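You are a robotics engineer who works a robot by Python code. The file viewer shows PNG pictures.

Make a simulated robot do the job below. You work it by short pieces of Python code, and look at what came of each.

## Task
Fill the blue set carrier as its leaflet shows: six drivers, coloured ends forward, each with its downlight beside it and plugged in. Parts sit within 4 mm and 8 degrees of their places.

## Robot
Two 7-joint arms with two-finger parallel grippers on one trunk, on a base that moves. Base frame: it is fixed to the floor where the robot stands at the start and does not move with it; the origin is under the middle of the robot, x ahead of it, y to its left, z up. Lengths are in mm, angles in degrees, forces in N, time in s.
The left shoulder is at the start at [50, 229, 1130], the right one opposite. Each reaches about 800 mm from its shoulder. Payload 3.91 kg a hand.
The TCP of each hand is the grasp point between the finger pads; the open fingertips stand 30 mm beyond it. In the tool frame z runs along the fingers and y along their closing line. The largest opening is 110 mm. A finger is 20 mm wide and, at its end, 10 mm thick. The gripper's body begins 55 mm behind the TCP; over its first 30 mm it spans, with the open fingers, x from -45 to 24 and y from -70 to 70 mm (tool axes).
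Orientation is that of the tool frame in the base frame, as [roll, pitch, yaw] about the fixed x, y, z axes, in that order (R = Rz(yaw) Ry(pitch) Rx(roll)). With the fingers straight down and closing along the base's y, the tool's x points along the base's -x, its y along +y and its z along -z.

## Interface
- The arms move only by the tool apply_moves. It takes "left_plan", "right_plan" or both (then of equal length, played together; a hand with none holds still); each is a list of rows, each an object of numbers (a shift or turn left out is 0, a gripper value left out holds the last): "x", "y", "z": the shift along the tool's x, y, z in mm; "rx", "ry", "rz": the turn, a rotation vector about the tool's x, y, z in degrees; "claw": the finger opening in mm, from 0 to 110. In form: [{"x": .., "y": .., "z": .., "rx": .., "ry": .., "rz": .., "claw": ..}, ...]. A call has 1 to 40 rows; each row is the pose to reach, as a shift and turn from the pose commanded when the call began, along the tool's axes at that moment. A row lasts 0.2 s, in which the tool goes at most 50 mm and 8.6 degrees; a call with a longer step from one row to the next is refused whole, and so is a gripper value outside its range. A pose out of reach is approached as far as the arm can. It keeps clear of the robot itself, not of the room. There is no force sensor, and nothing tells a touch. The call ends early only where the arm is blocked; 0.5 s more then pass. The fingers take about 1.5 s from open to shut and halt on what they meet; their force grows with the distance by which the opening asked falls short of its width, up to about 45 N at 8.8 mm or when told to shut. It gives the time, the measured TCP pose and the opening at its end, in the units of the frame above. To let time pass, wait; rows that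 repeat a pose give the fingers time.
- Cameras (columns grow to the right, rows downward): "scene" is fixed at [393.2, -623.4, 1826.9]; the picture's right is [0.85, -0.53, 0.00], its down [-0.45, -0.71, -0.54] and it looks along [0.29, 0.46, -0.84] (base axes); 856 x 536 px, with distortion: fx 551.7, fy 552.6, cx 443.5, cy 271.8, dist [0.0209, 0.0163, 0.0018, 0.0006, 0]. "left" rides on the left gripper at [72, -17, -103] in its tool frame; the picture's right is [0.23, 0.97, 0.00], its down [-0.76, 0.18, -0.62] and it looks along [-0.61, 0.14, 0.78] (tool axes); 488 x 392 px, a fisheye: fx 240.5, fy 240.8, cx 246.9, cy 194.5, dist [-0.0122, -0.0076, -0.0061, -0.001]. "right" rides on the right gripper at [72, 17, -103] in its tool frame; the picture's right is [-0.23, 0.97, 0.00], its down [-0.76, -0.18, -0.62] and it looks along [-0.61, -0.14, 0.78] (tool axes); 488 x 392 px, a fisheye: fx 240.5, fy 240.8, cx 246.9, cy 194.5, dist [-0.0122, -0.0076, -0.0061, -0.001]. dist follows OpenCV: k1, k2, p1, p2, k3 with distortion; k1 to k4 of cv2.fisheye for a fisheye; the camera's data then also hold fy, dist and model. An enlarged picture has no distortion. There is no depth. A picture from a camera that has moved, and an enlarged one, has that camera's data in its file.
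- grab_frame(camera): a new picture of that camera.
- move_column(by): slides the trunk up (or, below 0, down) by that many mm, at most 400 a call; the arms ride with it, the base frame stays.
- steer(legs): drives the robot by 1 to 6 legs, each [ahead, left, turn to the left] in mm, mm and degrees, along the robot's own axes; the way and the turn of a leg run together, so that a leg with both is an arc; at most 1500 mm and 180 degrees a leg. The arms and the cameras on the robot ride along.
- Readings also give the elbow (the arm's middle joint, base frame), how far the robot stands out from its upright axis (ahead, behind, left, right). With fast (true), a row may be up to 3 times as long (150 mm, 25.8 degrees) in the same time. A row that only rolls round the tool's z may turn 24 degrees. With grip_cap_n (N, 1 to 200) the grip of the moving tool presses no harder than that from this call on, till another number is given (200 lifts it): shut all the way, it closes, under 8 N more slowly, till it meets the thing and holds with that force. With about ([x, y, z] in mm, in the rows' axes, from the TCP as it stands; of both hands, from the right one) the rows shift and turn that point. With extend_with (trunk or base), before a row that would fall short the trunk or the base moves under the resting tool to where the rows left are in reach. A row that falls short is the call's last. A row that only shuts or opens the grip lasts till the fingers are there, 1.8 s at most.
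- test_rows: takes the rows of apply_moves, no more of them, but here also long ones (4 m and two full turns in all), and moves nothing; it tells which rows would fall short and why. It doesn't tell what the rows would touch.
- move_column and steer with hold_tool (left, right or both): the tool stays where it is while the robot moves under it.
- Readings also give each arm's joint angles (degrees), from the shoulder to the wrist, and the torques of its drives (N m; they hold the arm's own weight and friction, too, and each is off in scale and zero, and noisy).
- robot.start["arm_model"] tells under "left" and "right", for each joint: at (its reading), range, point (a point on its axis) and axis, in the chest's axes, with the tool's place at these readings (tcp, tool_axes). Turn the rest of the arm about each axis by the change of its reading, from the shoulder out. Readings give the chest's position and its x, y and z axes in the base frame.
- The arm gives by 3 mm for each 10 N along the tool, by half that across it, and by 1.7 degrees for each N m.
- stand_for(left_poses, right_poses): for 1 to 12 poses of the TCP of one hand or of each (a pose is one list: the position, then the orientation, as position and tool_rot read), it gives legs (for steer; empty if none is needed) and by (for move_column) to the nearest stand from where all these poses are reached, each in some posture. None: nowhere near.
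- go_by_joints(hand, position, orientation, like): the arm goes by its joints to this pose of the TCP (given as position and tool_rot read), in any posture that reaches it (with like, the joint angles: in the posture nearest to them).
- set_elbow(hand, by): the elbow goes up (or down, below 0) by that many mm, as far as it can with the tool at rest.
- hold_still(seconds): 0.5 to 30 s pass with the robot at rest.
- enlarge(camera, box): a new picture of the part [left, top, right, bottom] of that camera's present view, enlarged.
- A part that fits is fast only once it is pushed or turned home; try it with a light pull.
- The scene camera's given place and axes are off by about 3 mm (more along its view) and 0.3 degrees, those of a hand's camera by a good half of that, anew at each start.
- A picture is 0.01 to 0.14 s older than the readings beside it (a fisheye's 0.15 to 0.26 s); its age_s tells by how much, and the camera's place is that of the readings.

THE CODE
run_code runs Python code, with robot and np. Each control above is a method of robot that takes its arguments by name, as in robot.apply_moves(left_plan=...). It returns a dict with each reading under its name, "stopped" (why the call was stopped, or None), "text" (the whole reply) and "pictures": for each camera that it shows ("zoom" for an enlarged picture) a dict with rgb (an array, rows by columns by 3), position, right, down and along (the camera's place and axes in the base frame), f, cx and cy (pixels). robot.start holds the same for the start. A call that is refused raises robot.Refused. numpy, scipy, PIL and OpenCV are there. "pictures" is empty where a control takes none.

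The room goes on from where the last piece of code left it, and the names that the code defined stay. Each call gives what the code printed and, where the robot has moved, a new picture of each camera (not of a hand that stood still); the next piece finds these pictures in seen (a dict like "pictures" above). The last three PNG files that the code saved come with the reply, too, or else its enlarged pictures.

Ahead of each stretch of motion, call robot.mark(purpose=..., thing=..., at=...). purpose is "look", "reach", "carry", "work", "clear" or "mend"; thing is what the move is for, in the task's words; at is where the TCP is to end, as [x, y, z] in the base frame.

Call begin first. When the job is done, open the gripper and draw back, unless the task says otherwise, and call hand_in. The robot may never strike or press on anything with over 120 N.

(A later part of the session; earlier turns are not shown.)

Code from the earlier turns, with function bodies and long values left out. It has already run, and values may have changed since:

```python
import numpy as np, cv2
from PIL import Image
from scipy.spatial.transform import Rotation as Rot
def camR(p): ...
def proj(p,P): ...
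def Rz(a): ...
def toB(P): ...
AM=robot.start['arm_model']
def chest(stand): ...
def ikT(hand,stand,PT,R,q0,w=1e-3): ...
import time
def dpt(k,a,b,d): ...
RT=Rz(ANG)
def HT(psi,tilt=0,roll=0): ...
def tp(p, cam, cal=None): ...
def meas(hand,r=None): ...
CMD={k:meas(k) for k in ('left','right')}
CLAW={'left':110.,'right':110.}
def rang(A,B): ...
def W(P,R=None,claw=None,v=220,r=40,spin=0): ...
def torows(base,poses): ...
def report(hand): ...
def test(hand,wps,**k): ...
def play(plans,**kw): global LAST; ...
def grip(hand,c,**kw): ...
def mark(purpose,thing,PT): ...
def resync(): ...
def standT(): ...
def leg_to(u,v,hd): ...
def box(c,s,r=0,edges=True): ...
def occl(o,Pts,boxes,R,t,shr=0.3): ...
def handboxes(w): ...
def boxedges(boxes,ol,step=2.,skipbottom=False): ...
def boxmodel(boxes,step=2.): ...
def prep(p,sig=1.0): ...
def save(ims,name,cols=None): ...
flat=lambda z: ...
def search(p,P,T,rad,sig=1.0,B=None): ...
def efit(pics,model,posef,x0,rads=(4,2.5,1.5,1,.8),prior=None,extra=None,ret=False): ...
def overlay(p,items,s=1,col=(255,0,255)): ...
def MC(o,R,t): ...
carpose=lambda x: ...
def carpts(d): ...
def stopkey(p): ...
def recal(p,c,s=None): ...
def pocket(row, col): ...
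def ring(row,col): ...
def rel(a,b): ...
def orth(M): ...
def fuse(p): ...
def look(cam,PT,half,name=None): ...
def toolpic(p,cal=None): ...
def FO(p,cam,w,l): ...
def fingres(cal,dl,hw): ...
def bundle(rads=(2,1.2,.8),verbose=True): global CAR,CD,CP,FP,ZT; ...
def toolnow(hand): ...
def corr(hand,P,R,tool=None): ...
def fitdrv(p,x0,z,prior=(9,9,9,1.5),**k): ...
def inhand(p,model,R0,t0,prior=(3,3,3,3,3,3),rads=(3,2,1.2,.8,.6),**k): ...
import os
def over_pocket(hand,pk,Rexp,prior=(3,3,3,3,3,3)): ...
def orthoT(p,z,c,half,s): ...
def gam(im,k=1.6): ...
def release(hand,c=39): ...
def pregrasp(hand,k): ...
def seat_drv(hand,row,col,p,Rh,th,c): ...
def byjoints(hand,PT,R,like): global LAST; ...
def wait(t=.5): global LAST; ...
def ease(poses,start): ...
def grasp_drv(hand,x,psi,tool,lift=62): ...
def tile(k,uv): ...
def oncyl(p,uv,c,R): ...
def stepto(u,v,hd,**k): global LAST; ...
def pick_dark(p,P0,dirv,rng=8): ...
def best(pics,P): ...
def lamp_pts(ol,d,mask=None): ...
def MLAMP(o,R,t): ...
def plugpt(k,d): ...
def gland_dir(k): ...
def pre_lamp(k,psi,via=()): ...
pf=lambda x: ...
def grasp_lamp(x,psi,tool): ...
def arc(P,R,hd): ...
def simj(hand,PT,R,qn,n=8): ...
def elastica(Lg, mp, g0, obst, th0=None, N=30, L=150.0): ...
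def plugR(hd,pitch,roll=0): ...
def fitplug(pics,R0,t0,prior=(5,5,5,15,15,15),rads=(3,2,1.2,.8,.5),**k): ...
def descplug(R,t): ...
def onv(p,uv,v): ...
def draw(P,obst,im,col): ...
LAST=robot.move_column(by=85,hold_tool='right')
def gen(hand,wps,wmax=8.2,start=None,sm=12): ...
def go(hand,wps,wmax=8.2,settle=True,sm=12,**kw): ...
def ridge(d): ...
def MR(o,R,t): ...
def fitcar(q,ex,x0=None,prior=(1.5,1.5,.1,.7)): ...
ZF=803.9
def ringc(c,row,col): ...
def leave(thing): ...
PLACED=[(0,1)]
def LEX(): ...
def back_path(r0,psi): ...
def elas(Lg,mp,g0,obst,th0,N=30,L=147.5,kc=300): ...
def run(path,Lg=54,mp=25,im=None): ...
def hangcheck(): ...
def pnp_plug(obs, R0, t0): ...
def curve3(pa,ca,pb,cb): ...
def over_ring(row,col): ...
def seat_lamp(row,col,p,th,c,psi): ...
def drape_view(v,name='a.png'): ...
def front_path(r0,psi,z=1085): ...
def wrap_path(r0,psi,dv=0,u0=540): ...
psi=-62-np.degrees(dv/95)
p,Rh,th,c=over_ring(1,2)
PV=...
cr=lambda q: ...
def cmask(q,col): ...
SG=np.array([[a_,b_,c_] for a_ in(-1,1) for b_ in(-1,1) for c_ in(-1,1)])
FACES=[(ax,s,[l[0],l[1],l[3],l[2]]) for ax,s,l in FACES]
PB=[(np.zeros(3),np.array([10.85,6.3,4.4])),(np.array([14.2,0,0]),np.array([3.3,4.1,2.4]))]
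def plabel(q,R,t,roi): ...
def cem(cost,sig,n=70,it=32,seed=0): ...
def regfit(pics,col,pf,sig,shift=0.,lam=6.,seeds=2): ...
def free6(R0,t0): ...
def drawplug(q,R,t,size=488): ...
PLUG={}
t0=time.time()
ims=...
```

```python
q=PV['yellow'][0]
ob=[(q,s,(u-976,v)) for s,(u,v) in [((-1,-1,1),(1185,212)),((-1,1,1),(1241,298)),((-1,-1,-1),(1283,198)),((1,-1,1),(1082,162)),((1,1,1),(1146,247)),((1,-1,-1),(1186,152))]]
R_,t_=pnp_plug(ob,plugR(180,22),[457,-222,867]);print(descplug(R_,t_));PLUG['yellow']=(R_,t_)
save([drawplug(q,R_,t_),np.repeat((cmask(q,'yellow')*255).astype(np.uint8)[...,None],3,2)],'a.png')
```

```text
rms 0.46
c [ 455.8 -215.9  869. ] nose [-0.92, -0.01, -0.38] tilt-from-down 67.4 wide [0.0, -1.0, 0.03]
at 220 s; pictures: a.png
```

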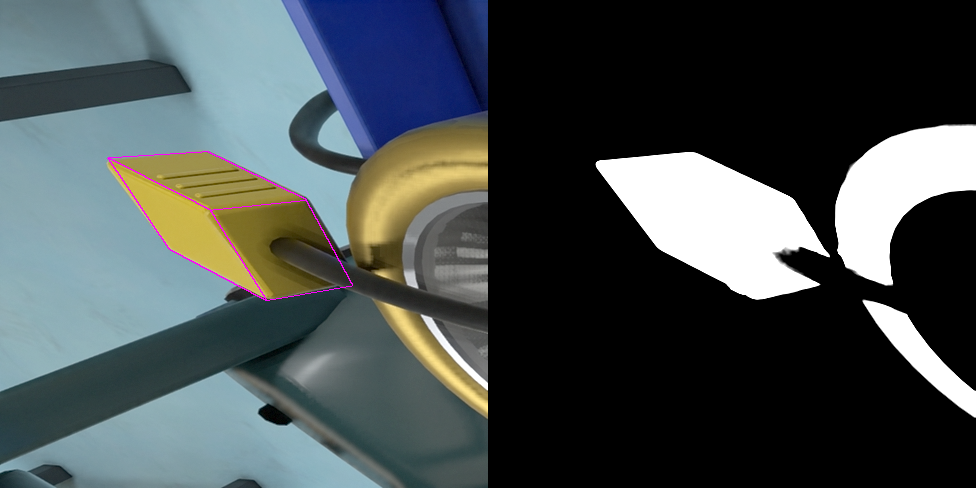

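```python
def surf(c,s,step):
    c=np.array(c,float);h=np.array(s,float)/2;g=[np.linspace(-h[i],h[i],max(2,int(2*h[i]/step)+1)) for i in range(3)]
    G=np.stack(np.meshgrid(*g,indexing='ij'),-1).reshape(-1,3);return c+G[(np.abs(np.abs(G)-h)<1e-6).any(1)]
def cylp(r,z0,z1): return np.array([[r*np.cos(a),r*np.sin(a),z] for a in np.radians(np.arange(0,360,12)) for z in np.linspace(z0,z1,5)])
_F=np.r_[surf([0,5.3,20],[20,10.6,20],2),surf([0,7.5,-14],[20,15,48],3),surf([0,8,-45],[29,16,20],4)]
def _fixed(s): return np.r_[surf([0,0,-85],[49,112,60],6),surf([-35,0,-92],[21,42,60],5),surf([80,18*s,-112],[30,28,30],6),surf([52,12*s,-122],[36,14,14],7),cylp(43,-150,-110),cylp(52,-230,-150)]
_FX={'right':_fixed(1),'left':_fixed(-1)}
def handpts(w,hand='right'): return np.r_[_F+[0,w/2,0],(_F+[0,w/2,0])*[1,-1,1],_FX[hand]]
def sdbox(P,c,h):
    q=np.abs(P-c)-h;return np.linalg.norm(np.maximum(q,0),axis=1)+np.minimum(q.max(1),0)
def socket(row,col): return pocket(row,col)*[1,1,0]+[-21,0,ZF+29.3]
EXTRA=[]
def clear(Pt,Rt,w,hand='right',name=False):
    P=handpts(w,hand)@Rt.T+Pt;D={}
    for i in(0,1):
        for j in(0,1,2):
            c=ring(i,j);q=np.c_[np.linalg.norm(P[:,:2]-c[:2],axis=1)-26.6,P[:,2]-(ZF+69.2-2.7)];D['lamp%d%d'%(i,j)]=(np.linalg.norm(np.maximum(q,0),axis=1)+np.minimum(q.max(1),0)-2.7).min()
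            c=pocket(i,j);D['drv%d%d'%(i,j)]=sdbox(P,[c[0],c[1],ZF+11],[31,16.5,11]).min();D['sock%d%d'%(i,j)]=sdbox(P,socket(i,j)-[0,0,4],[7.2,5.7,4]).min()
    D['table']=sdbox(P,[693,0,787.9],[290,1200,12.5]).min();D['tray']=sdbox(P,[554,-115,813],[121,210,13.5]).min()
    D['leaflet']=np.where((P[:,1]>-305)&(P[:,2]<1070),(742+(P[:,2]-800)*.563-P[:,0])*.87,999).min()
    for k,(c,h) in enumerate(EXTRA): D['x%d'%k]=sdbox(P,c,h).min()
    k=min(D,key=D.get);return (round(D[k],1),k) if name else D[k]
def graspT(side,beta,xc,d):
    # tool in plug frame. side: unit vector (plug frame) toward which the hand leans; finger axis crosses plug axis at x=xc, tips d beyond
    n=np.array([1.,0,0]);s=np.array(side,float);b=np.radians(beta)
    a=np.cos(b)*n-np.sin(b)*s;x=-(np.sin(b)*n+np.cos(b)*s);R=np.c_[x,np.cross(a,x),a];return R,n*xc+a*(d-30)
def overlap(side,beta,xc,d):
    R,t=graspT(side,beta,xc,d);hw=4.5 if abs(side[2]) else 6.4
    G=np.array([[x_,0,0]+np.array(side)*y_ for x_ in np.arange(-10.75,11,.5) for y_ in np.arange(-hw+.25,hw,.5)]);L=(G-t)@R
    k=(np.abs(L[:,0])<9.5)&(L[:,2]<29);return k.sum()*.25,G[k].mean(0)
def seatedplug(row,col,side,lean):
    # plug pose when home; lean: horizontal unit vector that `side` points to
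    n=np.array([0,0,-1.]);l=np.array(lean,float);s=np.array(side,float)
    R=np.c_[n,l,np.cross(n,l)]@np.c_[[1,0,0],s,np.cross([1,0,0],s)].T
    return R,socket(row,col)+[0,0,11]
def toolof(pl,g): return pl[1]+pl[0]@g[1],pl[0]@g[0]
def scan(pl,row,col,side,lean,betas,wo):
    wid=13 if abs(side[2]) else 9.2;out=[]
    for beta in betas:
        for xc in (-8,-6,-4,-2,0,2):
            for d in (2,4,6,8,10):
                g=graspT(side,beta,xc,d);A,cen=overlap(side,beta,xc,d)
                if A<100: continue
                P,R=toolof(pl,g);c1=min(clear(P,R,wid+wo),clear(P,R,wid));P2,R2=toolof(seatedplug(row,col,side,lean),g);c2=min(clear(P2,R2,wid),clear(P2,R2,wid+7))
                out.append((min(c1,c2),beta,xc,d,A,c1,c2))
    out.sort(key=lambda r:-(min(r[0],5)+r[4]*.01))
    for r_ in out[:4]: print(np.round(r_,1).tolist())
    return out
print('red');o=scan(PLUG['red'],1,0,[0,0,1],[0,-1,0],(22,26,30,34,38),10)
print('green wide');o=scan(PLUG['green'],1,1,[0,1,0],[-1,0,0],(30,35,40,45,50),10)
print('yellow');o=scan(PLUG['yellow'],1,2,[0,0,1],[0,-1,0],(30,35,40,45),10)
```

```text
red
[2.3, 34.0, 2.0, 2.0, 125.0, 3.2, 2.3]
[2.1, 34.0, 0.0, 4.0, 131.8, 2.1, 2.1]
[2.2, 30.0, 2.0, 2.0, 126.2, 2.2, 3.0]
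[2.2, 38.0, 0.0, 2.0, 109.5, 3.1, 2.2]
green wide
[0.4, 45.0, 2.0, 2.0, 174.8, 0.4, 0.5]
[0.1, 50.0, 0.0, 4.0, 188.0, 0.1, 0.8]
[0.1, 50.0, 2.0, 2.0, 168.0, 1.6, 0.1]
[-0.5, 50.0, 0.0, 6.0, 217.2, 0.1, -0.5]
yellow
[3.9, 35.0, 0.0, 2.0, 109.5, 4.6, 3.9]
[3.7, 45.0, -4.0, 6.0, 126.0, 3.7, 3.7]
[3.7, 45.0, -4.0, 4.0, 101.2, 3.7, 5.1]
[3.5, 40.0, -2.0, 4.0, 116.2, 4.4, 3.5]
at 220 s; pictures: none, as the robot has not moved
```

```python
def rollplug(pl,a): return pl[0]@Rot.from_euler('x',a,degrees=True).as_matrix(),pl[1]
def show(pl,row,col,side,lean,beta,xc,d,wo):
    wid=13 if abs(side[2]) else 9.2;g=graspT(side,beta,xc,d);P,R=toolof(pl,g);P2,R2=toolof(seatedplug(row,col,side,lean),g)
    A,cen=overlap(side,beta,xc,d)
    print((beta,xc,d),'A',A,cen,'open',clear(P,R,wid+wo,name=True),'shut',clear(P,R,wid,name=True),'home',clear(P2,R2,wid,name=True),clear(P2,R2,wid+7,name=True),'a',R[:,2].round(2).tolist())
for b_,xc,d in [(34,2,2),(34,0,2),(34,0,3),(36,0,3),(30,2,2),(32,1,2)]: show(PLUG['red'],1,0,[0,0,1],[0,-1,0],b_,xc,d,9)
for ro in (0,15,25):
    print('roll',ro,rollplug(PLUG['green'],ro)[0][:,2])
    for b_,xc,d in [(45,0,2),(48,0,2),(45,-2,3),(50,-2,3),(42,0,1)]: show(rollplug(PLUG['green'],ro),1,1,[0,1,0],[-1,0,0],b_,xc,d,11)
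for b_,xc,d in [(45,-3,5),(50,-4,5)]: show(PLUG['yellow'],1,2,[0,0,1],[0,-1,0],b_,xc,d,9)
```

```text
(34, 2, 2) A 125.0 [-3.7  0.   0.4] open (np.float64(3.6), 'lamp00') shut (np.float64(3.2), 'lamp00') home (np.float64(2.3), 'sock10') (np.float64(3.6), 'sock10') a [-0.57, -0.01, -0.82]
(34, 0, 2) A 109.25 [-4.8  0.   0.4] open (np.float64(2.6), 'lamp00') shut (np.float64(2.1), 'lamp00') home (np.float64(4.0), 'sock10') (np.float64(4.9), 'sock10') a [-0.57, -0.01, -0.82]
(34, 0, 3) A 120.5 [-4.2  0.   0.4] open (np.float64(2.5), 'lamp00') shut (np.float64(2.1), 'lamp00') home (np.float64(3.1), 'sock10') (np.float64(4.1), 'sock10') a [-0.57, -0.01, -0.82]
(36, 0, 3) A 120.75 [-4.1  0.   0.4] open (np.float64(3.1), 'lamp00') shut (np.float64(2.7), 'lamp00') home (np.float64(2.8), 'sock10') (np.float64(3.8), 'lamp11') a [-0.54, -0.01, -0.84]
(30, 2, 2) A 126.25 [-3.8  0.   0.3] open (np.float64(2.5), 'lamp00') shut (np.float64(2.2), 'lamp00') home (np.float64(3.0), 'sock10') (np.float64(4.1), 'sock10') a [-0.62, -0.01, -0.78]
(32, 1, 2) A 118.25 [-4.3  0.   0.3] open (np.float64(2.5), 'lamp00') shut (np.float64(2.1), 'lamp00') home (np.float64(3.5), 'sock10') (np.float64(4.5), 'sock10') a [-0.59, -0.01, -0.8]
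roll 0 [0.  0.9 0.5]
(45, 0, 2) A 158.25 [-3.9  1.5  0. ] open (np.float64(-0.9), 'lamp01') shut (np.float64(-1.0), 'lamp01') home (np.float64(2.5), 'sock11') (np.float64(3.5), 'sock11') a [-0.37, 0.49, -0.79]
(48, 0, 2) A 154.0 [-3.8  1.7  0. ] open (np.float64(-0.3), 'lamp01') shut (np.float64(-0.4), 'lamp01') home (np.float64(2.2), 'sock11') (np.float64(3.3), 'sock11') a [-0.32, 0.5, -0.81]
(45, -2, 3) A 149.75 [-4.6  1.3  0. ] open (np.float64(-2.2), 'lamp01') shut (np.float64(-2.4), 'lamp01') home (np.float64(3.8), 'sock11') (np.float64(4.5), 'sock11') a [-0.37, 0.49, -0.79]
(50, -2, 3) A 152.5 [-4.3  1.5  0. ] open (np.float64(-1.4), 'lamp01') shut (np.float64(-1.4), 'lamp01') home (np.float64(3.4), 'sock11') (np.float64(4.2), 'sock11') a [-0.28, 0.5, -0.82]
(42, 0, 1) A 137.5 [-4.7  1.6  0. ] open (np.float64(-1.6), 'lamp01') shut (np.float64(-1.7), 'lamp01') home (np.float64(3.6), 'sock11') (np.float64(4.3), 'sock11') a [-0.42, 0.48, -0.77]
roll 15 [0.1 0.9 0.3]
(45, 0, 2) A 158.25 [-3.9  1.5  0. ] open (np.float64(0.9), 'lamp01') shut (np.float64(0.8), 'lamp01') home (np.float64(2.5), 'sock11') (np.float64(3.5), 'sock11') a [-0.38, 0.32, -0.87]
(48, 0, 2) A 154.0 [-3.8  1.7  0. ] open (np.float64(1.5), 'lamp01') shut (np.float64(1.3), 'lamp01') home (np.float64(2.2), 'sock11') (np.float64(3.3), 'sock11') a [-0.33, 0.32, -0.89]
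(45, -2, 3) A 149.75 [-4.6  1.3  0. ] open (np.float64(-0.5), 'lamp01') shut (np.float64(-0.5), 'lamp01') home (np.float64(3.8), 'sock11') (np.float64(4.5), 'sock11') a [-0.38, 0.32, -0.87]
(50, -2, 3) A 152.5 [-4.3  1.5  0. ] open (np.float64(0.3), 'lamp01') shut (np.float64(0.0), 'lamp01') home (np.float64(3.4), 'sock11') (np.float64(4.2), 'sock11') a [-0.3, 0.32, -0.9]
(42, 0, 1) A 137.5 [-4.7  1.6  0. ] open (np.float64(0.4), 'lamp01') shut (np.float64(0.3), 'lamp01') home (np.float64(3.6), 'sock11') (np.float64(4.3), 'sock11') a [-0.43, 0.32, -0.84]
roll 25 [0.2 1.  0.1]
(45, 0, 2) A 158.25 [-3.9  1.5  0. ] open (np.float64(2.2), 'lamp01') shut (np.float64(1.5), 'lamp01') home (np.float64(2.5), 'sock11') (np.float64(3.5), 'sock11') a [-0.4, 0.2, -0.89]
(48, 0, 2) A 154.0 [-3.8  1.7  0. ] open (np.float64(2.6), 'lamp01') shut (np.float64(1.9), 'lamp01') home (np.float64(2.2), 'sock11') (np.float64(3.3), 'sock11') a [-0.35, 0.2, -0.91]
(45, -2, 3) A 149.75 [-4.6  1.3  0. ] open (np.float64(0.8), 'lamp01') shut (np.float64(0.1), 'lamp01') home (np.float64(3.8), 'sock11') (np.float64(4.5), 'sock11') a [-0.4, 0.2, -0.89]
(50, -2, 3) A 152.5 [-4.3  1.5  0. ] open (np.float64(1.4), 'lamp01') shut (np.float64(0.6), 'lamp01') home (np.float64(3.4), 'sock11') (np.float64(4.2), 'sock11') a [-0.32, 0.19, -0.93]
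(42, 0, 1) A 137.5 [-4.7  1.6  0. ] open (np.float64(1.7), 'lamp01') shut (np.float64(1.0), 'lamp01') home (np.float64(3.6), 'sock11') (np.float64(4.3), 'sock11') a [-0.45, 0.21, -0.87]
(45, -3, 5) A 123.25 [-3.9  0.   0.5] open (np.float64(4.8), 'lamp02') shut (np.float64(4.4), 'lamp02') home (np.float64(3.4), 'sock12') (np.float64(4.4), 'sock12') a [-0.38, -0.03, -0.92]
(50, -4, 5) A 117.0 [-4.2  0.   0.5] open (np.float64(4.6), 'lamp02') shut (np.float64(4.2), 'lamp02') home (np.float64(4.1), 'sock12') (np.float64(5.0), 'sock12') a [-0.3, -0.03, -0.95]
at 220 s; pictures: none, as the robot has not moved
```

```python
def slerp(A,B,t): return Rot.from_rotvec(Rot.from_matrix(B@A.T).as_rotvec()*t).as_matrix()@A
SPEC={'red':dict(rc=(1,0),side=[0,0,1],lean=[0,-1,0],g=(34,1.5,2),roll=0,wid=13,wo=9),
      'green':dict(rc=(1,1),side=[0,1,0],lean=[-1,0,0],g=(47,1,1.5),roll=22,wid=9.2,wo=12),
      'yellow':dict(rc=(1,2),side=[0,0,1],lean=[0,-1,0],g=(45,-3,5),roll=0,wid=13,wo=9)}
def back_transfer(pl,g,sp):
    Rh,th=seatedplug(*sp['rc'],sp['side'],sp['lean']);R0,t0=pl;v0=t0[1];vs=th[1]
    L=[(t0+[2,0,14],0.,60),(np.array([t0[0]+16,v0-10,897]),.15,90),(np.array([515,.35*v0+.65*vs,905]),.55,110),(np.array([570,vs,895]),1.,110),(th+[0,0,32],1.,70),(th+[0,0,19],1.,50)]
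    return [W(*toolof((slerp(R0,Rh,f),t),g),v=v) for t,f,v in L]
def minclear(poses,w=None):
    c=[clear(P,R,c_ if w is None else w,name=True) for P,R,c_ in poses];i=int(np.argmin([x[0] for x in c]));return c[i],i,len(c)
allw=[W(CMD['right'][0]+[0,0,62],None,76)]
for col in ('red','green','yellow'):
    sp=SPEC[col];g=graspT(sp['side'],*sp['g']);pl=rollplug(PLUG[col],sp['roll']);P,R=toolof(pl,g)
    tr=back_transfer(pl,g,sp);print(col,minclear(gen('right',tr,start=(P,R)),sp['wid']))
    Ph,Rh_=toolof(seatedplug(*sp['rc'],sp['side'],sp['lean']),g)
    allw+=[W(P-R[:,2]*70,R,spin=-1 if col=='red' else 0),W(P,R)]+tr+[W(Ph,Rh_),W(Ph-Rh_[:,2]*30+[0,0,45])]
    for nm,(P_,R_) in (('pick',(P,R)),('home',(Ph,Rh_))):
        q_,e_=ikT('right',standT(),P_,RT@R_,[75,20,-90,90,-100,80,60],w=.003);print('  ',nm,P_,q_.round(0),round(e_,1))
ps=gen('right',allw);print(len(ps))
st_=int(np.ceil(len(ps)/40));print(robot.test_rows(right_plan=torows(CMD['right'],ps[::-1][::st_][::-1]))['text'])
```

```text
red ((np.float64(5.1), 'lamp00'), 0, 20)
   pick [471.2  35.1 889.6] [ 66.  -2. -81.  54. -80.  84.  90.] 0.0
   home [592.8 -41.3 865.9] [  73.   33. -104.   99. -123.   39.   26.] 0.0
green ((np.float64(3.6), 'lamp01'), 0, 15)
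   pick [471.6 -88.3 895.3] [  61.   30.  -84.  107. -101.   69.  117.] 0.0
   home [ 571.9 -155.6  862.6] [  67.   20. -111.  112. -154.  108.  136.] 0.0
yellow ((np.float64(5.5), 'lamp02'), 0, 20)
   pick [ 468.1 -215.1  893.2] [ 66.  44. -92. 121. -93.  76. 111.] 0.0
   home [ 592.6 -303.3  864.9] [  64.   84. -112.  125. -118.   10.   -7.] 0.0
105
right hand would fall short: row 32 (row 32: joint 4 at its end (1 is at the shoulder); short by 31.0 mm and 25.0 degrees; another posture of the arm reaches the last pose; with extend_with the robot looks for a place from which the rows are in reach)
at 220 s; pictures: scene
```

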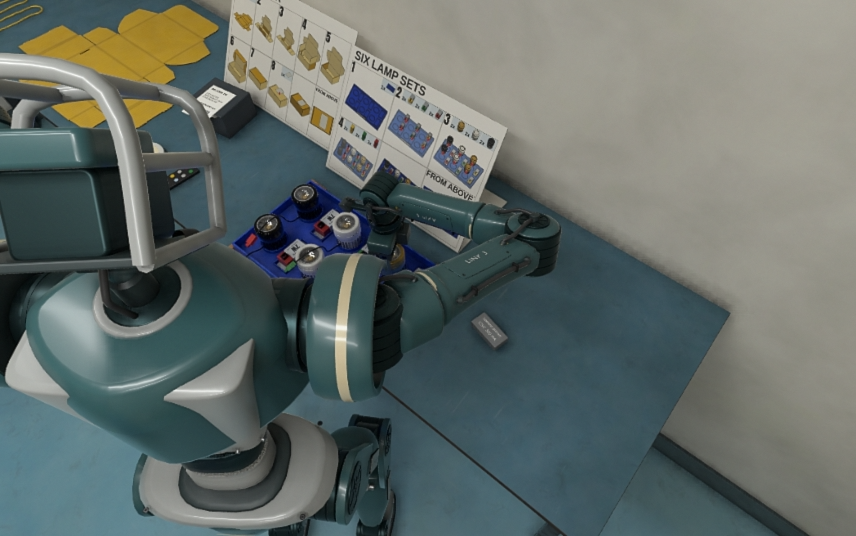

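```python
SPEC['yellow']['g']=(40,-1.5,3.5)
keys=[]
for col in ('red','green','yellow'):
    sp=SPEC[col];g=graspT(sp['side'],*sp['g']);pl=rollplug(PLUG[col],sp['roll']);tr=back_transfer(pl,g,sp)
    keys+=[(col+' pick',*toolof(pl,g)),(col+' mid',tr[2]['P'],tr[2]['R']),(col+' home',*toolof(seatedplug(*sp['rc'],sp['side'],sp['lean']),g))]
g=graspT([0,0,1],18,-3,4)
for j in range(3):
    keys+=[('f%d pick'%j,*toolof((plugR(180,83),np.array([388,ring(0,j)[1],727])),g)),('f%d home'%j,*toolof(seatedplug(0,j,[0,0,1],[0,-1,0]),g))]
lo,hi=np.array(AM['right']['range']).T
for stD in [(70,-170,25,1130),(60,-130,15,1130),(90,-200,35,1150),(60,-170,25,1200)]:
    print(stD);c_,Rc_=chest(stD)
    for nm,P_,R_ in keys:
        q_,e_=ikT('right',stD,P_,RT@R_,[70,25,-80,90,-100,80,50],w=.003);wr=Rc_.T@(toB(P_-R_[:,2]*190)-c_)
        print('   %-12s'%nm,q_.round(0),round(e_,1),'margin',np.minimum(q_-lo,hi-q_).min().round(0),'wrist',wr.round(0))
```

```text
(70, -170, 25, 1130)
   red pick     [ 73.   8. -75.  62. -77. 100.  83.] 0.0 margin 15.0 wrist [548. -27. -84.]
   red mid      [ 77.  26. -75.  92. -93.  88.  40.] 0.0 margin 27.0 wrist [482. -91. -15.]
   red home     [ 65.  41. -74.  94. -99.  57. -18.] 0.0 margin 50.0 wrist [ 483. -201. -107.]
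   green pick   [ 69.  41. -75. 105. -83.  82.  94.] 0.0 margin 33.0 wrist [ 442. -165.  -63.]
   green mid    [  75.   44.  -77.  125. -114.   96.  105.] 0.0 margin 19.0 wrist [ 357. -144.  -17.]
   green home   [  71.   44.  -98.  122. -158.   95.  108.] 0.0 margin 6.0 wrist [ 335. -140. -138.]
   yellow pick  [ 71.  55. -80. 110. -75.  96.  81.] 0.0 margin 19.0 wrist [ 425. -241.  -68.]
   yellow mid   [ 71.  79. -73. 124. -85.  77.  21.] 0.0 margin 20.0 wrist [ 353. -331.  -16.]
   yellow home  [ 57.  85. -77. 105. -61.  47. -64.] 0.0 margin 39.0 wrist [ 366. -452. -118.]
   f0 pick      [  57.    3.  -90.   91. -133.   92.  113.] 0.0 margin 23.0 wrist [ 339.   72. -188.]
   f0 home      [  73.   34.  -84.  109. -107.   73.   10.] 0.0 margin 35.0 wrist [ 407. -104.  -77.]
   f1 pick      [  50.   26.  -89.  117. -140.   97.  114.] 0.0 margin 18.0 wrist [ 284.  -46. -188.]
   f1 home      [  68.   60.  -82.  126. -105.   70.    1.] 0.0 margin 18.0 wrist [ 352. -222.  -77.]
   f2 pick      [  42.   52.  -89.  136. -147.   90.  111.] 0.0 margin 8.0 wrist [ 229. -164. -188.]
   f2 home      [ 66.  88. -83. 133. -96.  61. -21.] 0.0 margin 11.0 wrist [ 297. -340.  -77.]
(60, -130, 15, 1130)
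   red pick     [ 73.  -2. -76.  54. -79. 104.  75.] 0.0 margin 11.0 wrist [544.  27. -84.]
   red mid      [ 78.  18. -76.  85. -92.  89.  32.] 0.0 margin 26.0 wrist [490. -47. -15.]
   red home     [ 66.  31. -73.  85. -95.  61. -29.] 0.0 margin 54.0 wrist [ 510. -155. -107.]
   green pick   [ 70.  33. -76.  98. -82.  86.  85.] 0.0 margin 29.0 wrist [ 463. -127.  -63.]
   green mid    [  75.   39.  -77.  119. -115.   94.   95.] 0.0 margin 21.0 wrist [ 376. -121.  -17.]
   green home   [  79.   38. -105.  118. -155.   86.  107.] 0.0 margin 9.0 wrist [ 354. -121. -138.]
   yellow pick  [ 73.  46. -80. 102. -77. 101.  72.] 0.0 margin 14.0 wrist [ 459. -205.  -68.]
   yellow mid   [ 71.  67. -71. 115. -85.  82.  12.] 0.0 margin 29.0 wrist [ 404. -305.  -16.]
   yellow home  [ 47.  68. -57.  93. -69.  63. -65.] 0.0 margin 51.0 wrist [ 438. -423. -118.]
   f0 pick      [  58.    0.  -93.   91. -133.   91.  107.] 0.0 margin 23.0 wrist [ 321.   88. -188.]
   f0 home      [  73.   28.  -84.  104. -105.   73.   -0.] 0.0 margin 40.0 wrist [418. -73. -77.]
   f1 pick      [  52.   24.  -90.  116. -139.   94.  106.] 0.0 margin 21.0 wrist [ 287.  -37. -188.]
   f1 home      [  69.   53.  -81.  119. -101.   72.  -10.] 0.0 margin 25.0 wrist [ 384. -199.  -77.]
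   f2 pick      [  46.   51.  -89.  132. -143.   86.   99.] 0.0 margin 12.0 wrist [ 254. -163. -188.]
   f2 home      [ 66.  77. -79. 123. -92.  67. -31.] 0.0 margin 21.0 wrist [ 351. -324.  -77.]
(90, -200, 35, 1150)
   red pick     [ 69.  18. -76.  72. -76.  93.  90.] 0.0 margin 22.0 wrist [ 536.  -86. -104.]
   red mid      [ 74.  35. -76. 100. -95.  84.  49.] 0.0 margin 31.0 wrist [ 460. -137.  -35.]
   red home     [  63.   52.  -79.  103. -104.   50.   -6.] 0.0 margin 41.0 wrist [ 442. -245. -127.]
   green pick   [ 65.  51. -75. 114. -86.  76. 101.] 0.0 margin 30.0 wrist [ 407. -204.  -83.]
   green mid    [  70.   51.  -76.  132. -118.   98.  115.] 0.0 margin 12.0 wrist [ 327. -168.  -37.]
   green home   [  67.   48.  -99.  127. -160.  102.  117.] 0.0 margin 4.0 wrist [ 306. -160. -158.]
   yellow pick  [ 67.  66. -81. 119. -77.  87.  87.] 0.0 margin 25.0 wrist [ 377. -275.  -88.]
   yellow mid   [ 71.  92. -80. 135. -88.  69.  28.] 0.0 margin 9.0 wrist [ 291. -351.  -36.]
   yellow home  [  74.   98. -104.  114.  -60.   36.  -64.] 0.0 margin 30.0 wrist [ 283. -472. -138.]
   f0 pick      [  54.    7.  -89.   91. -135.   93.  119.] 0.0 margin 22.0 wrist [ 347.   48. -208.]
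   f0 home      [  70.   41.  -86.  116. -113.   71.   20.] 0.0 margin 28.0 wrist [ 384. -137.  -97.]
   f1 pick      [  45.   28.  -88.  118. -144.   97.  122.] 0.0 margin 18.0 wrist [ 273.  -59. -208.]
   f1 home      [  65.   68.  -85.  134. -113.   66.   13.] 0.0 margin 10.0 wrist [ 309. -244.  -97.]
   f2 pick      [  35.   52.  -90.  137. -154.   91.  122.] 0.0 margin 7.0 wrist [ 198. -165. -208.]
   f2 home      [  62.   98.  -90.  141. -106.   52.  -10.] 0.0 margin 3.0 wrist [ 234. -350.  -97.]
(60, -170, 25, 1200)
   red pick     [ 67.   4. -76.  52. -83.  97.  74.] 0.0 margin 18.0 wrist [ 557.  -32. -154.]
   red mid      [ 71.  26. -79.  87. -98.  81.  36.] 0.0 margin 34.0 wrist [491. -95. -85.]
   red home     [ 60.  38. -77.  85. -99.  50. -25.] 0.0 margin 59.0 wrist [ 492. -205. -177.]
   green pick   [ 62.  40. -77.  99. -88.  77.  87.] 0.0 margin 38.0 wrist [ 451. -170. -133.]
   green mid    [  65.   44.  -79.  121. -125.   90.  102.] 0.0 margin 23.0 wrist [ 366. -148.  -87.]
   green home   [  67.   41. -105.  113. -164.   87.  114.] 0.0 margin 0.0 wrist [ 344. -145. -208.]
   yellow pick  [ 64.  53. -82. 104. -82.  90.  75.] 0.0 margin 25.0 wrist [ 434. -246. -138.]
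   yellow mid   [ 65.  76. -79. 120. -92.  68.  18.] 0.0 margin 24.0 wrist [ 362. -335.  -86.]
   yellow home  [ 40.  77. -66.  96. -62.  44. -71.] 0.0 margin 48.0 wrist [ 375. -456. -188.]
   f0 pick      [  52.    2.  -93.   80. -138.   83.  109.] 0.0 margin 25.0 wrist [ 348.   68. -258.]
   f0 home      [  68.   33.  -90.  103. -113.   65.    6.] 0.0 margin 41.0 wrist [ 416. -108. -147.]
   f1 pick      [  44.   25.  -91.  106. -146.   87.  110.] 0.0 margin 18.0 wrist [ 293.  -50. -258.]
   f1 home      [  64.   58.  -89.  119. -112.   61.   -2.] 0.0 margin 25.0 wrist [ 361. -226. -147.]
   f2 pick      [  36.   49.  -90.  123. -153.   80.  108.] 0.0 margin 11.0 wrist [ 238. -168. -258.]
   f2 home      [  59.   82.  -89.  125. -104.   52.  -22.] 0.0 margin 19.0 wrist [ 306. -344. -147.]
at 220 s; pictures: none, as the robot has not moved
```

```python
import inspect
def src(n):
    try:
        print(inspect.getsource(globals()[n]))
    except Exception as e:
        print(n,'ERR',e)
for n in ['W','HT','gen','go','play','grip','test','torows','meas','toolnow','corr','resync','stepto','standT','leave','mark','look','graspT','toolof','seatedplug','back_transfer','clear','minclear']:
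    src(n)
print(SPEC)
print(PLUG)
```

```text
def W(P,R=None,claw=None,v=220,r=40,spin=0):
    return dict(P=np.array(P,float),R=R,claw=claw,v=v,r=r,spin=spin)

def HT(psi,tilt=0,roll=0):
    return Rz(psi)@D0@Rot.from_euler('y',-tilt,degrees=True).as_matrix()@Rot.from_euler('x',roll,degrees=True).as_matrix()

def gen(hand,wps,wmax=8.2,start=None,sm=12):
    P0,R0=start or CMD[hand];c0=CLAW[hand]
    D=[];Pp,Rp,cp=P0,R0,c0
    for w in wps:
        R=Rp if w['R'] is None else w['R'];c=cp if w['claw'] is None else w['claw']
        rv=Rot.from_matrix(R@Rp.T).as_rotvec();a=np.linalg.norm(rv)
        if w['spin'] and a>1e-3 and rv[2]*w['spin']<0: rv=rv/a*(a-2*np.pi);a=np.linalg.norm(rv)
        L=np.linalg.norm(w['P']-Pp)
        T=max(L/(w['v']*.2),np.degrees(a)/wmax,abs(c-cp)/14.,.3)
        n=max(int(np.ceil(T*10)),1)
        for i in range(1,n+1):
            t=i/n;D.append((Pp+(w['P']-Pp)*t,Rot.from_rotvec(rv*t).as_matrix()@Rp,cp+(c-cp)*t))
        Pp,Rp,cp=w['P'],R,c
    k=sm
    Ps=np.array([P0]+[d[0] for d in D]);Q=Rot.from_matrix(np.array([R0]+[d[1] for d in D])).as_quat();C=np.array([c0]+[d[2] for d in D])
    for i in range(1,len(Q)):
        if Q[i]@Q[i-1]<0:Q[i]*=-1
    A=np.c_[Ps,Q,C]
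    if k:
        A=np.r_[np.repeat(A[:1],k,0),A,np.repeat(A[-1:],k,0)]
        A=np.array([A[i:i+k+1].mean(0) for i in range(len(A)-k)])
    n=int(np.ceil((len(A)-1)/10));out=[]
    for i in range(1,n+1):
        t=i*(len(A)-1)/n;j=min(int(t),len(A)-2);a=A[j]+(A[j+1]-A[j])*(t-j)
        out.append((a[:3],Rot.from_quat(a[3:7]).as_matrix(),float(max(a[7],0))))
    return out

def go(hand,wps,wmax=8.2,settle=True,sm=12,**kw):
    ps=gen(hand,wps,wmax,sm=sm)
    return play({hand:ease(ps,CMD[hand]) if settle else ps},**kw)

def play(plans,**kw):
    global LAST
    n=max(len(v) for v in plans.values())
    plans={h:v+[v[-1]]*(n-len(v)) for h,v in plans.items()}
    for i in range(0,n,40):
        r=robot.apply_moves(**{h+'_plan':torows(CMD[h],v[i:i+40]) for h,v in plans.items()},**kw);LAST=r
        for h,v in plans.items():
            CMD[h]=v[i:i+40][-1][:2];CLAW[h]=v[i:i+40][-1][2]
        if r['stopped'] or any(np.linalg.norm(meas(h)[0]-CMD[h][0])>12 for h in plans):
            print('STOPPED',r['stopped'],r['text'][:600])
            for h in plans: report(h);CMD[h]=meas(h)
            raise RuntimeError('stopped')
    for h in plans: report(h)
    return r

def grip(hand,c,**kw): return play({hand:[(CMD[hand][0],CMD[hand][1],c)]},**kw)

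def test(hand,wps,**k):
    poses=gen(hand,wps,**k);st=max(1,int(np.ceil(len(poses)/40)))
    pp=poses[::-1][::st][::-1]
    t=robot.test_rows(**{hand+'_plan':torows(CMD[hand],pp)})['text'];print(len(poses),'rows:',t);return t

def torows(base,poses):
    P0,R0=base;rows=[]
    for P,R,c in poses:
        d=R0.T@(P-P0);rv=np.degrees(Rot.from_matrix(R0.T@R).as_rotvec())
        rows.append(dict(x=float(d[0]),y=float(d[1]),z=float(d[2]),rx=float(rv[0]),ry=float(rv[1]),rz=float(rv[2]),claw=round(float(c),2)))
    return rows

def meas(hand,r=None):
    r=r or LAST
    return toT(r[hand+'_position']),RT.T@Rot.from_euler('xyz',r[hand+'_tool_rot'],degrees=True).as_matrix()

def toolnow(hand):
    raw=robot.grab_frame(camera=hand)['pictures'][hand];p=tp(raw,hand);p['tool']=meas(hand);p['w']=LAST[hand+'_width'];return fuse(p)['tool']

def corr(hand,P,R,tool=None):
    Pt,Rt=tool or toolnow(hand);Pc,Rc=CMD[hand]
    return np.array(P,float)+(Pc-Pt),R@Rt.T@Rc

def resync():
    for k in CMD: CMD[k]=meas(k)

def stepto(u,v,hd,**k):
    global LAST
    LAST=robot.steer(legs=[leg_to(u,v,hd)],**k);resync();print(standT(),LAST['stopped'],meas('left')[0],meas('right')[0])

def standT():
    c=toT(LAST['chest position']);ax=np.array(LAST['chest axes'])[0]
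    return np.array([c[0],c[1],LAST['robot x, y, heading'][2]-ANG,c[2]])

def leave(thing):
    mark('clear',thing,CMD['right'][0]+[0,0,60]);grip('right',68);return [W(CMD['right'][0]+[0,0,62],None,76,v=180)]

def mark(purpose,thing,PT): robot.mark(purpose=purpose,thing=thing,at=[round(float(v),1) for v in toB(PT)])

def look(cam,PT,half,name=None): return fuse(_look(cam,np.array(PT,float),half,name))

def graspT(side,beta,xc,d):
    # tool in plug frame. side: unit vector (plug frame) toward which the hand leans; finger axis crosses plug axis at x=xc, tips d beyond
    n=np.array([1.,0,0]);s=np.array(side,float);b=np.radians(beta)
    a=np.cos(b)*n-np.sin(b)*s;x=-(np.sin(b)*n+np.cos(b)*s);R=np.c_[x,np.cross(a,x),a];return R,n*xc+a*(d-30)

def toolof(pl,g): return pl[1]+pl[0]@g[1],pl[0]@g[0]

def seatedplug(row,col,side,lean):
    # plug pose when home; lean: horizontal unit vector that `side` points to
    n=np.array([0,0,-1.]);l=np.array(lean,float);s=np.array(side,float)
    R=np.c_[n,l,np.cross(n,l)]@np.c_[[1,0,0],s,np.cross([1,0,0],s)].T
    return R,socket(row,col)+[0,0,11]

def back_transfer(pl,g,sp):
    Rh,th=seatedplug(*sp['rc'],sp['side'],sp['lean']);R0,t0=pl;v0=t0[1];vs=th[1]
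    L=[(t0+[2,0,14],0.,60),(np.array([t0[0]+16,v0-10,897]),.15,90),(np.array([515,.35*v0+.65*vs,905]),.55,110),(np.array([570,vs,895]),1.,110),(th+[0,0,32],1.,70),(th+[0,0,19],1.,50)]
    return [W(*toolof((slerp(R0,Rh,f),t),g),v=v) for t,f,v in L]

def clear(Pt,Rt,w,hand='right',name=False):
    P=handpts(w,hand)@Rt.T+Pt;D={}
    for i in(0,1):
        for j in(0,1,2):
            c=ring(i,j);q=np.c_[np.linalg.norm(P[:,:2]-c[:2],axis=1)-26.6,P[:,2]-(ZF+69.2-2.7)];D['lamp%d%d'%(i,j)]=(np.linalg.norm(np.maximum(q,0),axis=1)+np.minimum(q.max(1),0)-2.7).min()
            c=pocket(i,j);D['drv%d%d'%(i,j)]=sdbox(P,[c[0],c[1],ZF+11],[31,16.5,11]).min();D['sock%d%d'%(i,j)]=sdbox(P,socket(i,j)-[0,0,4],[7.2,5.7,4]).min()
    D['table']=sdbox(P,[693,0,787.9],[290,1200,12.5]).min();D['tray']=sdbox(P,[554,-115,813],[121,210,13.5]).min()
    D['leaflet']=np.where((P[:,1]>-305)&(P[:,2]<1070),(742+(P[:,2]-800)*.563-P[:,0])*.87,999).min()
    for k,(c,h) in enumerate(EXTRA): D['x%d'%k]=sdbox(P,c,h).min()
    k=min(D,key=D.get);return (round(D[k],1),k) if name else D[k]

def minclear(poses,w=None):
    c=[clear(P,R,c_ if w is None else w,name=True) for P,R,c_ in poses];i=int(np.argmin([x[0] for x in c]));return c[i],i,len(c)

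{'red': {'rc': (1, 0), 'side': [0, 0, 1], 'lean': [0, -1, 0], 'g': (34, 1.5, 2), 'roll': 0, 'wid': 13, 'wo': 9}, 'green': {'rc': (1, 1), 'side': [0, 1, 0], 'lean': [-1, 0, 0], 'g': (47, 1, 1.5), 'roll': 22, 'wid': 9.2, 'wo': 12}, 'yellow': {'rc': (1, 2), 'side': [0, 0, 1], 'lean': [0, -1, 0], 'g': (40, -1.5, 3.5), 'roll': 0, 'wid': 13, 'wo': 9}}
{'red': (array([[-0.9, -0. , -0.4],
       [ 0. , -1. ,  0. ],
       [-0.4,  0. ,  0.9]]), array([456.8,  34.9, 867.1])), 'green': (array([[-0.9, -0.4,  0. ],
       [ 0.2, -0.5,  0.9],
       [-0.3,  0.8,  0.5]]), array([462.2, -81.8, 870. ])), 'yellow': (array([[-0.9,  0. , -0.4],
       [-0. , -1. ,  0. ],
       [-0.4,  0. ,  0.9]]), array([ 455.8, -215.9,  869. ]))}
at 220 s; pictures: none, as the robot has not moved
```

```python
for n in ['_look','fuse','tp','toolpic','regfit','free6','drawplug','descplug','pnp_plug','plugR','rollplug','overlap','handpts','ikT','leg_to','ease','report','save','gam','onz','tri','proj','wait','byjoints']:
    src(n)
print(EXTRA)
z=look('scene',[520,-110,830],200)
save([z['rgb']],'s.png',1)
```

```text
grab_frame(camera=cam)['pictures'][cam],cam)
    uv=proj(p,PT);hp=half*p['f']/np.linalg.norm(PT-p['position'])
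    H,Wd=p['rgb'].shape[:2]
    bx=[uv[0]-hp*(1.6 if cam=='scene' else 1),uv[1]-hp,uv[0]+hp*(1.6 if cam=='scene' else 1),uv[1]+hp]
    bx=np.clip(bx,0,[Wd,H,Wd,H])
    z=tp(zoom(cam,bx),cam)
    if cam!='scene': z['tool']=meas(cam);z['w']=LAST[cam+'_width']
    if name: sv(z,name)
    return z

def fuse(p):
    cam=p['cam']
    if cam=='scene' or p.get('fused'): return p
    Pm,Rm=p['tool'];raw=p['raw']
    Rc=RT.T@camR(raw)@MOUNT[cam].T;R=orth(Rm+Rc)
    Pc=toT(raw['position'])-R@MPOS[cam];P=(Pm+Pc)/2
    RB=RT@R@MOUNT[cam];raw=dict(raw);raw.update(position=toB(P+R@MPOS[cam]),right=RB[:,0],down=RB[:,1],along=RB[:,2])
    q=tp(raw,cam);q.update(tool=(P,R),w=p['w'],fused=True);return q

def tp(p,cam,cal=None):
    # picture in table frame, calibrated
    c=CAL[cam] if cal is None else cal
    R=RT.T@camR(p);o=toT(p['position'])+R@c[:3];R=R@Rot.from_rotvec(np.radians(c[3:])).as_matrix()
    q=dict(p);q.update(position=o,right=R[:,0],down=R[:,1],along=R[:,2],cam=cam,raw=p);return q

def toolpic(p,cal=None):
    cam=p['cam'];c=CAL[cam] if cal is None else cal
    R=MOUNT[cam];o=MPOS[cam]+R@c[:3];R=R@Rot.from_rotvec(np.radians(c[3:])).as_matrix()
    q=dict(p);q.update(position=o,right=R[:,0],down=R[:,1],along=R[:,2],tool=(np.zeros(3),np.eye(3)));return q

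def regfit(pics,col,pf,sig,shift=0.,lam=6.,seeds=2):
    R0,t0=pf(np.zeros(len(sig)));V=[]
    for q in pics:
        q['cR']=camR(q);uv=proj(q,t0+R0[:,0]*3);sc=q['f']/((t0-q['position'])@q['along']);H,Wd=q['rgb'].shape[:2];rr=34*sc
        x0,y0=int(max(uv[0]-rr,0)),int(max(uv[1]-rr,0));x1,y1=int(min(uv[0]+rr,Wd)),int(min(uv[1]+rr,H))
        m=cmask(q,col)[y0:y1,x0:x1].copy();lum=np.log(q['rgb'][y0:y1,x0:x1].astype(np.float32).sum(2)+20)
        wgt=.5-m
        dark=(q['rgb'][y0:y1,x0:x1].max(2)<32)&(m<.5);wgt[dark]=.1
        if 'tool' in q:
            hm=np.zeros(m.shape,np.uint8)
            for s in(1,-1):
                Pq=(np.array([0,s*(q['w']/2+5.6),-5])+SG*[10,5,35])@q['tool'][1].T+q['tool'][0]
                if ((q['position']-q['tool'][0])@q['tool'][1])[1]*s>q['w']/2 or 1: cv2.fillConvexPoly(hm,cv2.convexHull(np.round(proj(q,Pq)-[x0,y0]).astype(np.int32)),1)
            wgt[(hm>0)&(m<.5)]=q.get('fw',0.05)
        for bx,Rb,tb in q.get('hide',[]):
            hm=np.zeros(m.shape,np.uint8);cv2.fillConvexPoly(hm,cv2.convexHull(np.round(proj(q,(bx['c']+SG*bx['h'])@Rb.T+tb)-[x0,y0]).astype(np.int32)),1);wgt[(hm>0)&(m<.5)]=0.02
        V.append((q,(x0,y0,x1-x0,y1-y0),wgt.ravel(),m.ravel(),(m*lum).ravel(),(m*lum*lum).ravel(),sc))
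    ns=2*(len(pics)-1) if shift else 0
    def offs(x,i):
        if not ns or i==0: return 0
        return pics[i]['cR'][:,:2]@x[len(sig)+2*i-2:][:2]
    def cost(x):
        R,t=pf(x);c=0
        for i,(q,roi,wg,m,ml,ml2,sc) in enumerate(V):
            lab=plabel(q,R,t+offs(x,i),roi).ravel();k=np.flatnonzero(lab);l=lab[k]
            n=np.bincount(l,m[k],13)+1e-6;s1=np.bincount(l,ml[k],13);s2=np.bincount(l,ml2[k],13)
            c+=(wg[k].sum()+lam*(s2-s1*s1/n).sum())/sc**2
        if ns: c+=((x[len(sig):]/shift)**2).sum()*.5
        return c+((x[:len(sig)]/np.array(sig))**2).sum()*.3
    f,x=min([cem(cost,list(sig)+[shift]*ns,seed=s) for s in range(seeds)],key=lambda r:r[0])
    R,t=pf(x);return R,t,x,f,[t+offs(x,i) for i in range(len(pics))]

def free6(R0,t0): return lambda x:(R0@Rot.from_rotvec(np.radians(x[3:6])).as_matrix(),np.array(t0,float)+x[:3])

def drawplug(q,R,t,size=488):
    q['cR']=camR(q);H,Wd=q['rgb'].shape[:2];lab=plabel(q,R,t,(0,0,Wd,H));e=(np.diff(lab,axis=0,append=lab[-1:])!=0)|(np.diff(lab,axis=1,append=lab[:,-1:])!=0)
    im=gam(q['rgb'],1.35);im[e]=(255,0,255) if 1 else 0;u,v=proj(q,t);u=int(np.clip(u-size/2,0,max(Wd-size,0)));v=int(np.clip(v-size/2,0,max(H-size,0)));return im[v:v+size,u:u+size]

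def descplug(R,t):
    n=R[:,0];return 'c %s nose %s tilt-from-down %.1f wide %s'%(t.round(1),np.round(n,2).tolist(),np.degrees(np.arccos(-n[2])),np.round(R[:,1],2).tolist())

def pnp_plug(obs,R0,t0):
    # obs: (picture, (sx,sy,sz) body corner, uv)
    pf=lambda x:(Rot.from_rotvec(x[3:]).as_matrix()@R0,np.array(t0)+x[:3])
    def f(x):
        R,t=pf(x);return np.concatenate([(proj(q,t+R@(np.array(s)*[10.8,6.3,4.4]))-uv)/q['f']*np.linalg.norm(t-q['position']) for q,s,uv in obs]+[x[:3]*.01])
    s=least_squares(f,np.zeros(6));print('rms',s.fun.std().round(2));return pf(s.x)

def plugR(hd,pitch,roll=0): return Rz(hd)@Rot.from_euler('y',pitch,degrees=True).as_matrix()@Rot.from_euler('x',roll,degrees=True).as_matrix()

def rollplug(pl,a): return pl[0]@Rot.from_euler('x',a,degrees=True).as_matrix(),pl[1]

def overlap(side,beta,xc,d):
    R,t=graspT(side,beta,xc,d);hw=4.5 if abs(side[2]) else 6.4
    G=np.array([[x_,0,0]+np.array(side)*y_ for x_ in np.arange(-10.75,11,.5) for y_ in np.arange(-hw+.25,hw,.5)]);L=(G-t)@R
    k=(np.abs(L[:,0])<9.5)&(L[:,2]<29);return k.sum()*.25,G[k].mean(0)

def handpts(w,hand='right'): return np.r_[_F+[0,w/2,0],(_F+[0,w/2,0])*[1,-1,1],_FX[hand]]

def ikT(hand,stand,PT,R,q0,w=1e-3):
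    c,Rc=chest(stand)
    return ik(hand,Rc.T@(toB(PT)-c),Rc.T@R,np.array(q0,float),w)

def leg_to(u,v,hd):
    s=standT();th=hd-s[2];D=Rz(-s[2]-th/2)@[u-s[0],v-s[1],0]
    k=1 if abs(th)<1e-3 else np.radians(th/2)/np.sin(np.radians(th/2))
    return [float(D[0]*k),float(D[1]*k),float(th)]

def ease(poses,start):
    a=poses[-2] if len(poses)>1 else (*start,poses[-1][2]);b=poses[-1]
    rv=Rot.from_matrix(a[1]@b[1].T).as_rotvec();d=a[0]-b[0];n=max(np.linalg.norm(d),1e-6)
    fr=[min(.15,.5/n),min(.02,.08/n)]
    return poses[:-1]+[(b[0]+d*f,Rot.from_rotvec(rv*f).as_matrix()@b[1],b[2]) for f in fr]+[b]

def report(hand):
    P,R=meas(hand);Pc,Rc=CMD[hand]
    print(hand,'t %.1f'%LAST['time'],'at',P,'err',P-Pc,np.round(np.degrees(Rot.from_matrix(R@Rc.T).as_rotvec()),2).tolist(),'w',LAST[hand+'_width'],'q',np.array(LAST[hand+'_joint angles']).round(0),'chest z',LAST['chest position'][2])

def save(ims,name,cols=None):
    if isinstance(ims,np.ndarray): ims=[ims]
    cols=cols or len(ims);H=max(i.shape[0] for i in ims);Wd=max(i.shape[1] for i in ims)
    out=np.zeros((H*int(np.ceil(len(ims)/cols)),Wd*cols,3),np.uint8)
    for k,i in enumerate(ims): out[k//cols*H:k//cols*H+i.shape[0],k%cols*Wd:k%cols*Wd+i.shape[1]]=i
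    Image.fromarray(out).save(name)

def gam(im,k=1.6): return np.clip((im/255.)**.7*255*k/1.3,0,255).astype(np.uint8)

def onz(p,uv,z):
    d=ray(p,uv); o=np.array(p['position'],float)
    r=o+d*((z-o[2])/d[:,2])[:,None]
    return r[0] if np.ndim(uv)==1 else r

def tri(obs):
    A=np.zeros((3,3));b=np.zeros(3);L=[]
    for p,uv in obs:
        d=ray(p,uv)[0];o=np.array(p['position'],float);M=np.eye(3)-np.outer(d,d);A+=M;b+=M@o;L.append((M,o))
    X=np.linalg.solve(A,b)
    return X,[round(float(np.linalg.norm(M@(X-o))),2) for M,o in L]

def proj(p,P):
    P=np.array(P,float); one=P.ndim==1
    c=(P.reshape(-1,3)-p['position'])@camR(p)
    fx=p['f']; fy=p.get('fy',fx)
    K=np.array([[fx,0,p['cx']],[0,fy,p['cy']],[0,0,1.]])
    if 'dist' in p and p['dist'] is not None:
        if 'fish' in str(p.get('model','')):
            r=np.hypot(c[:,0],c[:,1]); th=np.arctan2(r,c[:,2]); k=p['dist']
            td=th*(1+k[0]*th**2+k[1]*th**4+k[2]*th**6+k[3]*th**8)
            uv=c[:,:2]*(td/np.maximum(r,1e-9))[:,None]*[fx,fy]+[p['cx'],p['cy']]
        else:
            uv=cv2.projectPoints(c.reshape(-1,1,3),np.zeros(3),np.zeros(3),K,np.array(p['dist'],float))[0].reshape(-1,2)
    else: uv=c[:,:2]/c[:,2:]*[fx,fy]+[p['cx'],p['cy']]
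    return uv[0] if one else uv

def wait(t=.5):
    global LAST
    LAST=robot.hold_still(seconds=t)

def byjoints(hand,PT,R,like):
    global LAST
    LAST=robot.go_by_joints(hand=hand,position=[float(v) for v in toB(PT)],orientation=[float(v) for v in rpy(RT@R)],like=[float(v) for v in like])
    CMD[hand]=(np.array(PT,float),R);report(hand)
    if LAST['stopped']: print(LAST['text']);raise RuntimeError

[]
at 220 s; pictures: s.png
```

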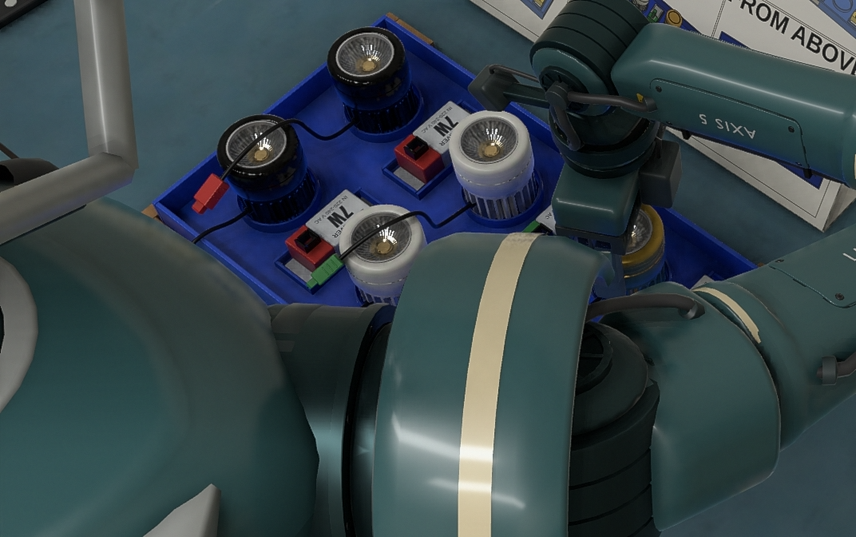

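```python
print(standT(),CMD['right'][0],CLAW)
P0=CMD['right'][0].copy()
wp=[W(P0+[0,0,62],None,76,v=180),W(P0+[-8,0,165],None,40,v=220)]
test('right',wp)
s=np.array([181,-295,36]);st=standT()
def ride(P,s0,s1):
    d=Rz(s1[2]-s0[2])@(np.array(P)-[s0[0],s0[1],0]);return d+[s1[0],s1[1],(s1[3]-s0[3])]
D=[60,-130,15,1130]
print(ride(P0+[-8,0,165],st,D),ride(CMD['left'][0],st,D),leg_to(*D[:3]))
print(LAST['text'])
```

```text
[ 181.9 -294.9   35.8 1211.2] [ 613.5 -221.9  872.2] {'left': 39.0, 'right': 0.0}
10 rows: every row is in reach
[ 481.9 -212.2  956. ] [270.2 274.7 994. ] [-39.611214845449545, 202.34758911136504, -20.799999999999997]
time: 219.5
left_position: [170.4, 226.0, 1075.4]
left_tool_rot: [-179.8, -0.1, 99.7]
left_width: 39.0
left_joint angles: [69.2, 84.9, -56.0, 131.7, -82.5, 101.1, 91.7]
left_joint torques: [6.18, 2.9, 5.12, -0.79, 0.03, 0.05, 0.14]
left_elbow: [-115.1, 164.1, 1204.7]
right_position: [651.8, -9.0, 872.7]
right_tool_rot: [-180.0, 0.2, 135.6]
right_width: 58.3
right_joint angles: [66.3, 49.0, -89.4, 111.4, -111.0, 79.9, -16.4]
right_joint torques: [9.37, 1.59, 4.32, 1.29, -0.14, -0.21, 0.05]
right_elbow: [780.9, -274.0, 1122.2]
right joints allow a turn about the tool's z of: [210.0, -160.0]
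trunk travel left (down, up): [-432.0, 71.0]
robot x, y, heading: [264.1, -220.3, 54.8]
stands out: [454.0, 295.0, 601.0, 510.0]
chest position: [268.0, -219.6, 1211.2]
chest axes: [[0.5749, 0.8182, -0.0001], [-0.8182, 0.5749, 0.0], [0.0001, 0.0, 1.0]]
at 220 s; pictures: scene
```

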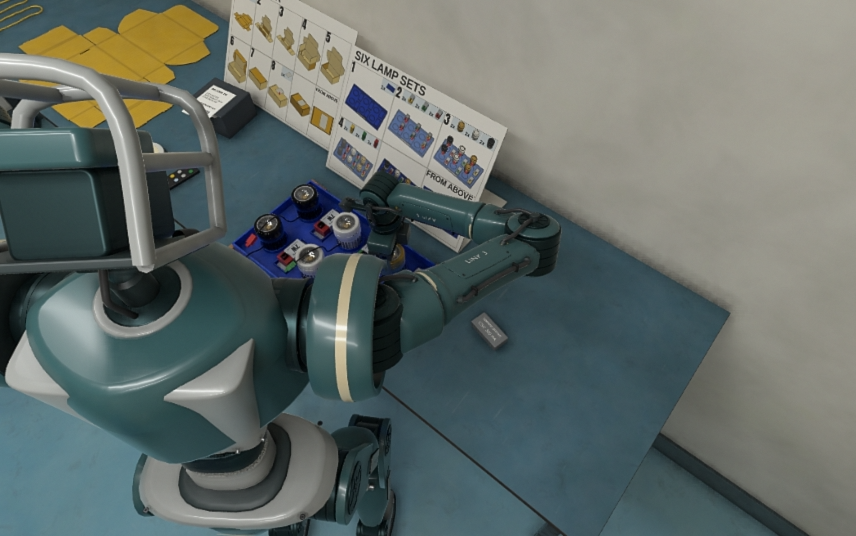

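```python
P0=CMD['right'][0].copy()
mark('clear','gold downlight',P0+[-8,0,165]);grip('right',68)
go('right',[W(P0+[0,0,62],None,76,v=180),W(P0+[-8,0,165],None,40,v=220)],settle=False)
mark('reach','red plug of the back black downlight',[482,-212,956])
stepto(60,-130,15)
LAST=robot.move_column(by=float(1130-LAST['chest position'][2]));resync();print(standT(),meas('right')[0],meas('left')[0],LAST['stopped'])
z=look('scene',[500,-110,830],190)
save([z['rgb']],'s.png',1)
```

```text
right t 220.1 at [ 613.3 -220.8  872.4] err [-0.2  1.1  0.2] [0.06, 0.13, 0.14] w 68.3 q [  66.   49.  -89.  111. -111.   79.  -17.] chest z 1211.2
right t 221.8 at [ 604.8 -222.  1038.9] err [-0.8 -0.1  1.7] [0.11, -0.18, 0.14] w 45.2 q [ 83.  51. -78. 120. -91.  97. -12.] chest z 1208.6
[  59.5 -130.2   15.  1208.5] None [ 272.1  273.3 1074.8] [ 481.7 -211.7 1039.4]
[  59.8 -131.    15.1 1130.9] [ 482.6 -212.8  959.6] [272.8 272.5 998.2] None
at 226 s; pictures: scene, right, left, s.png
```

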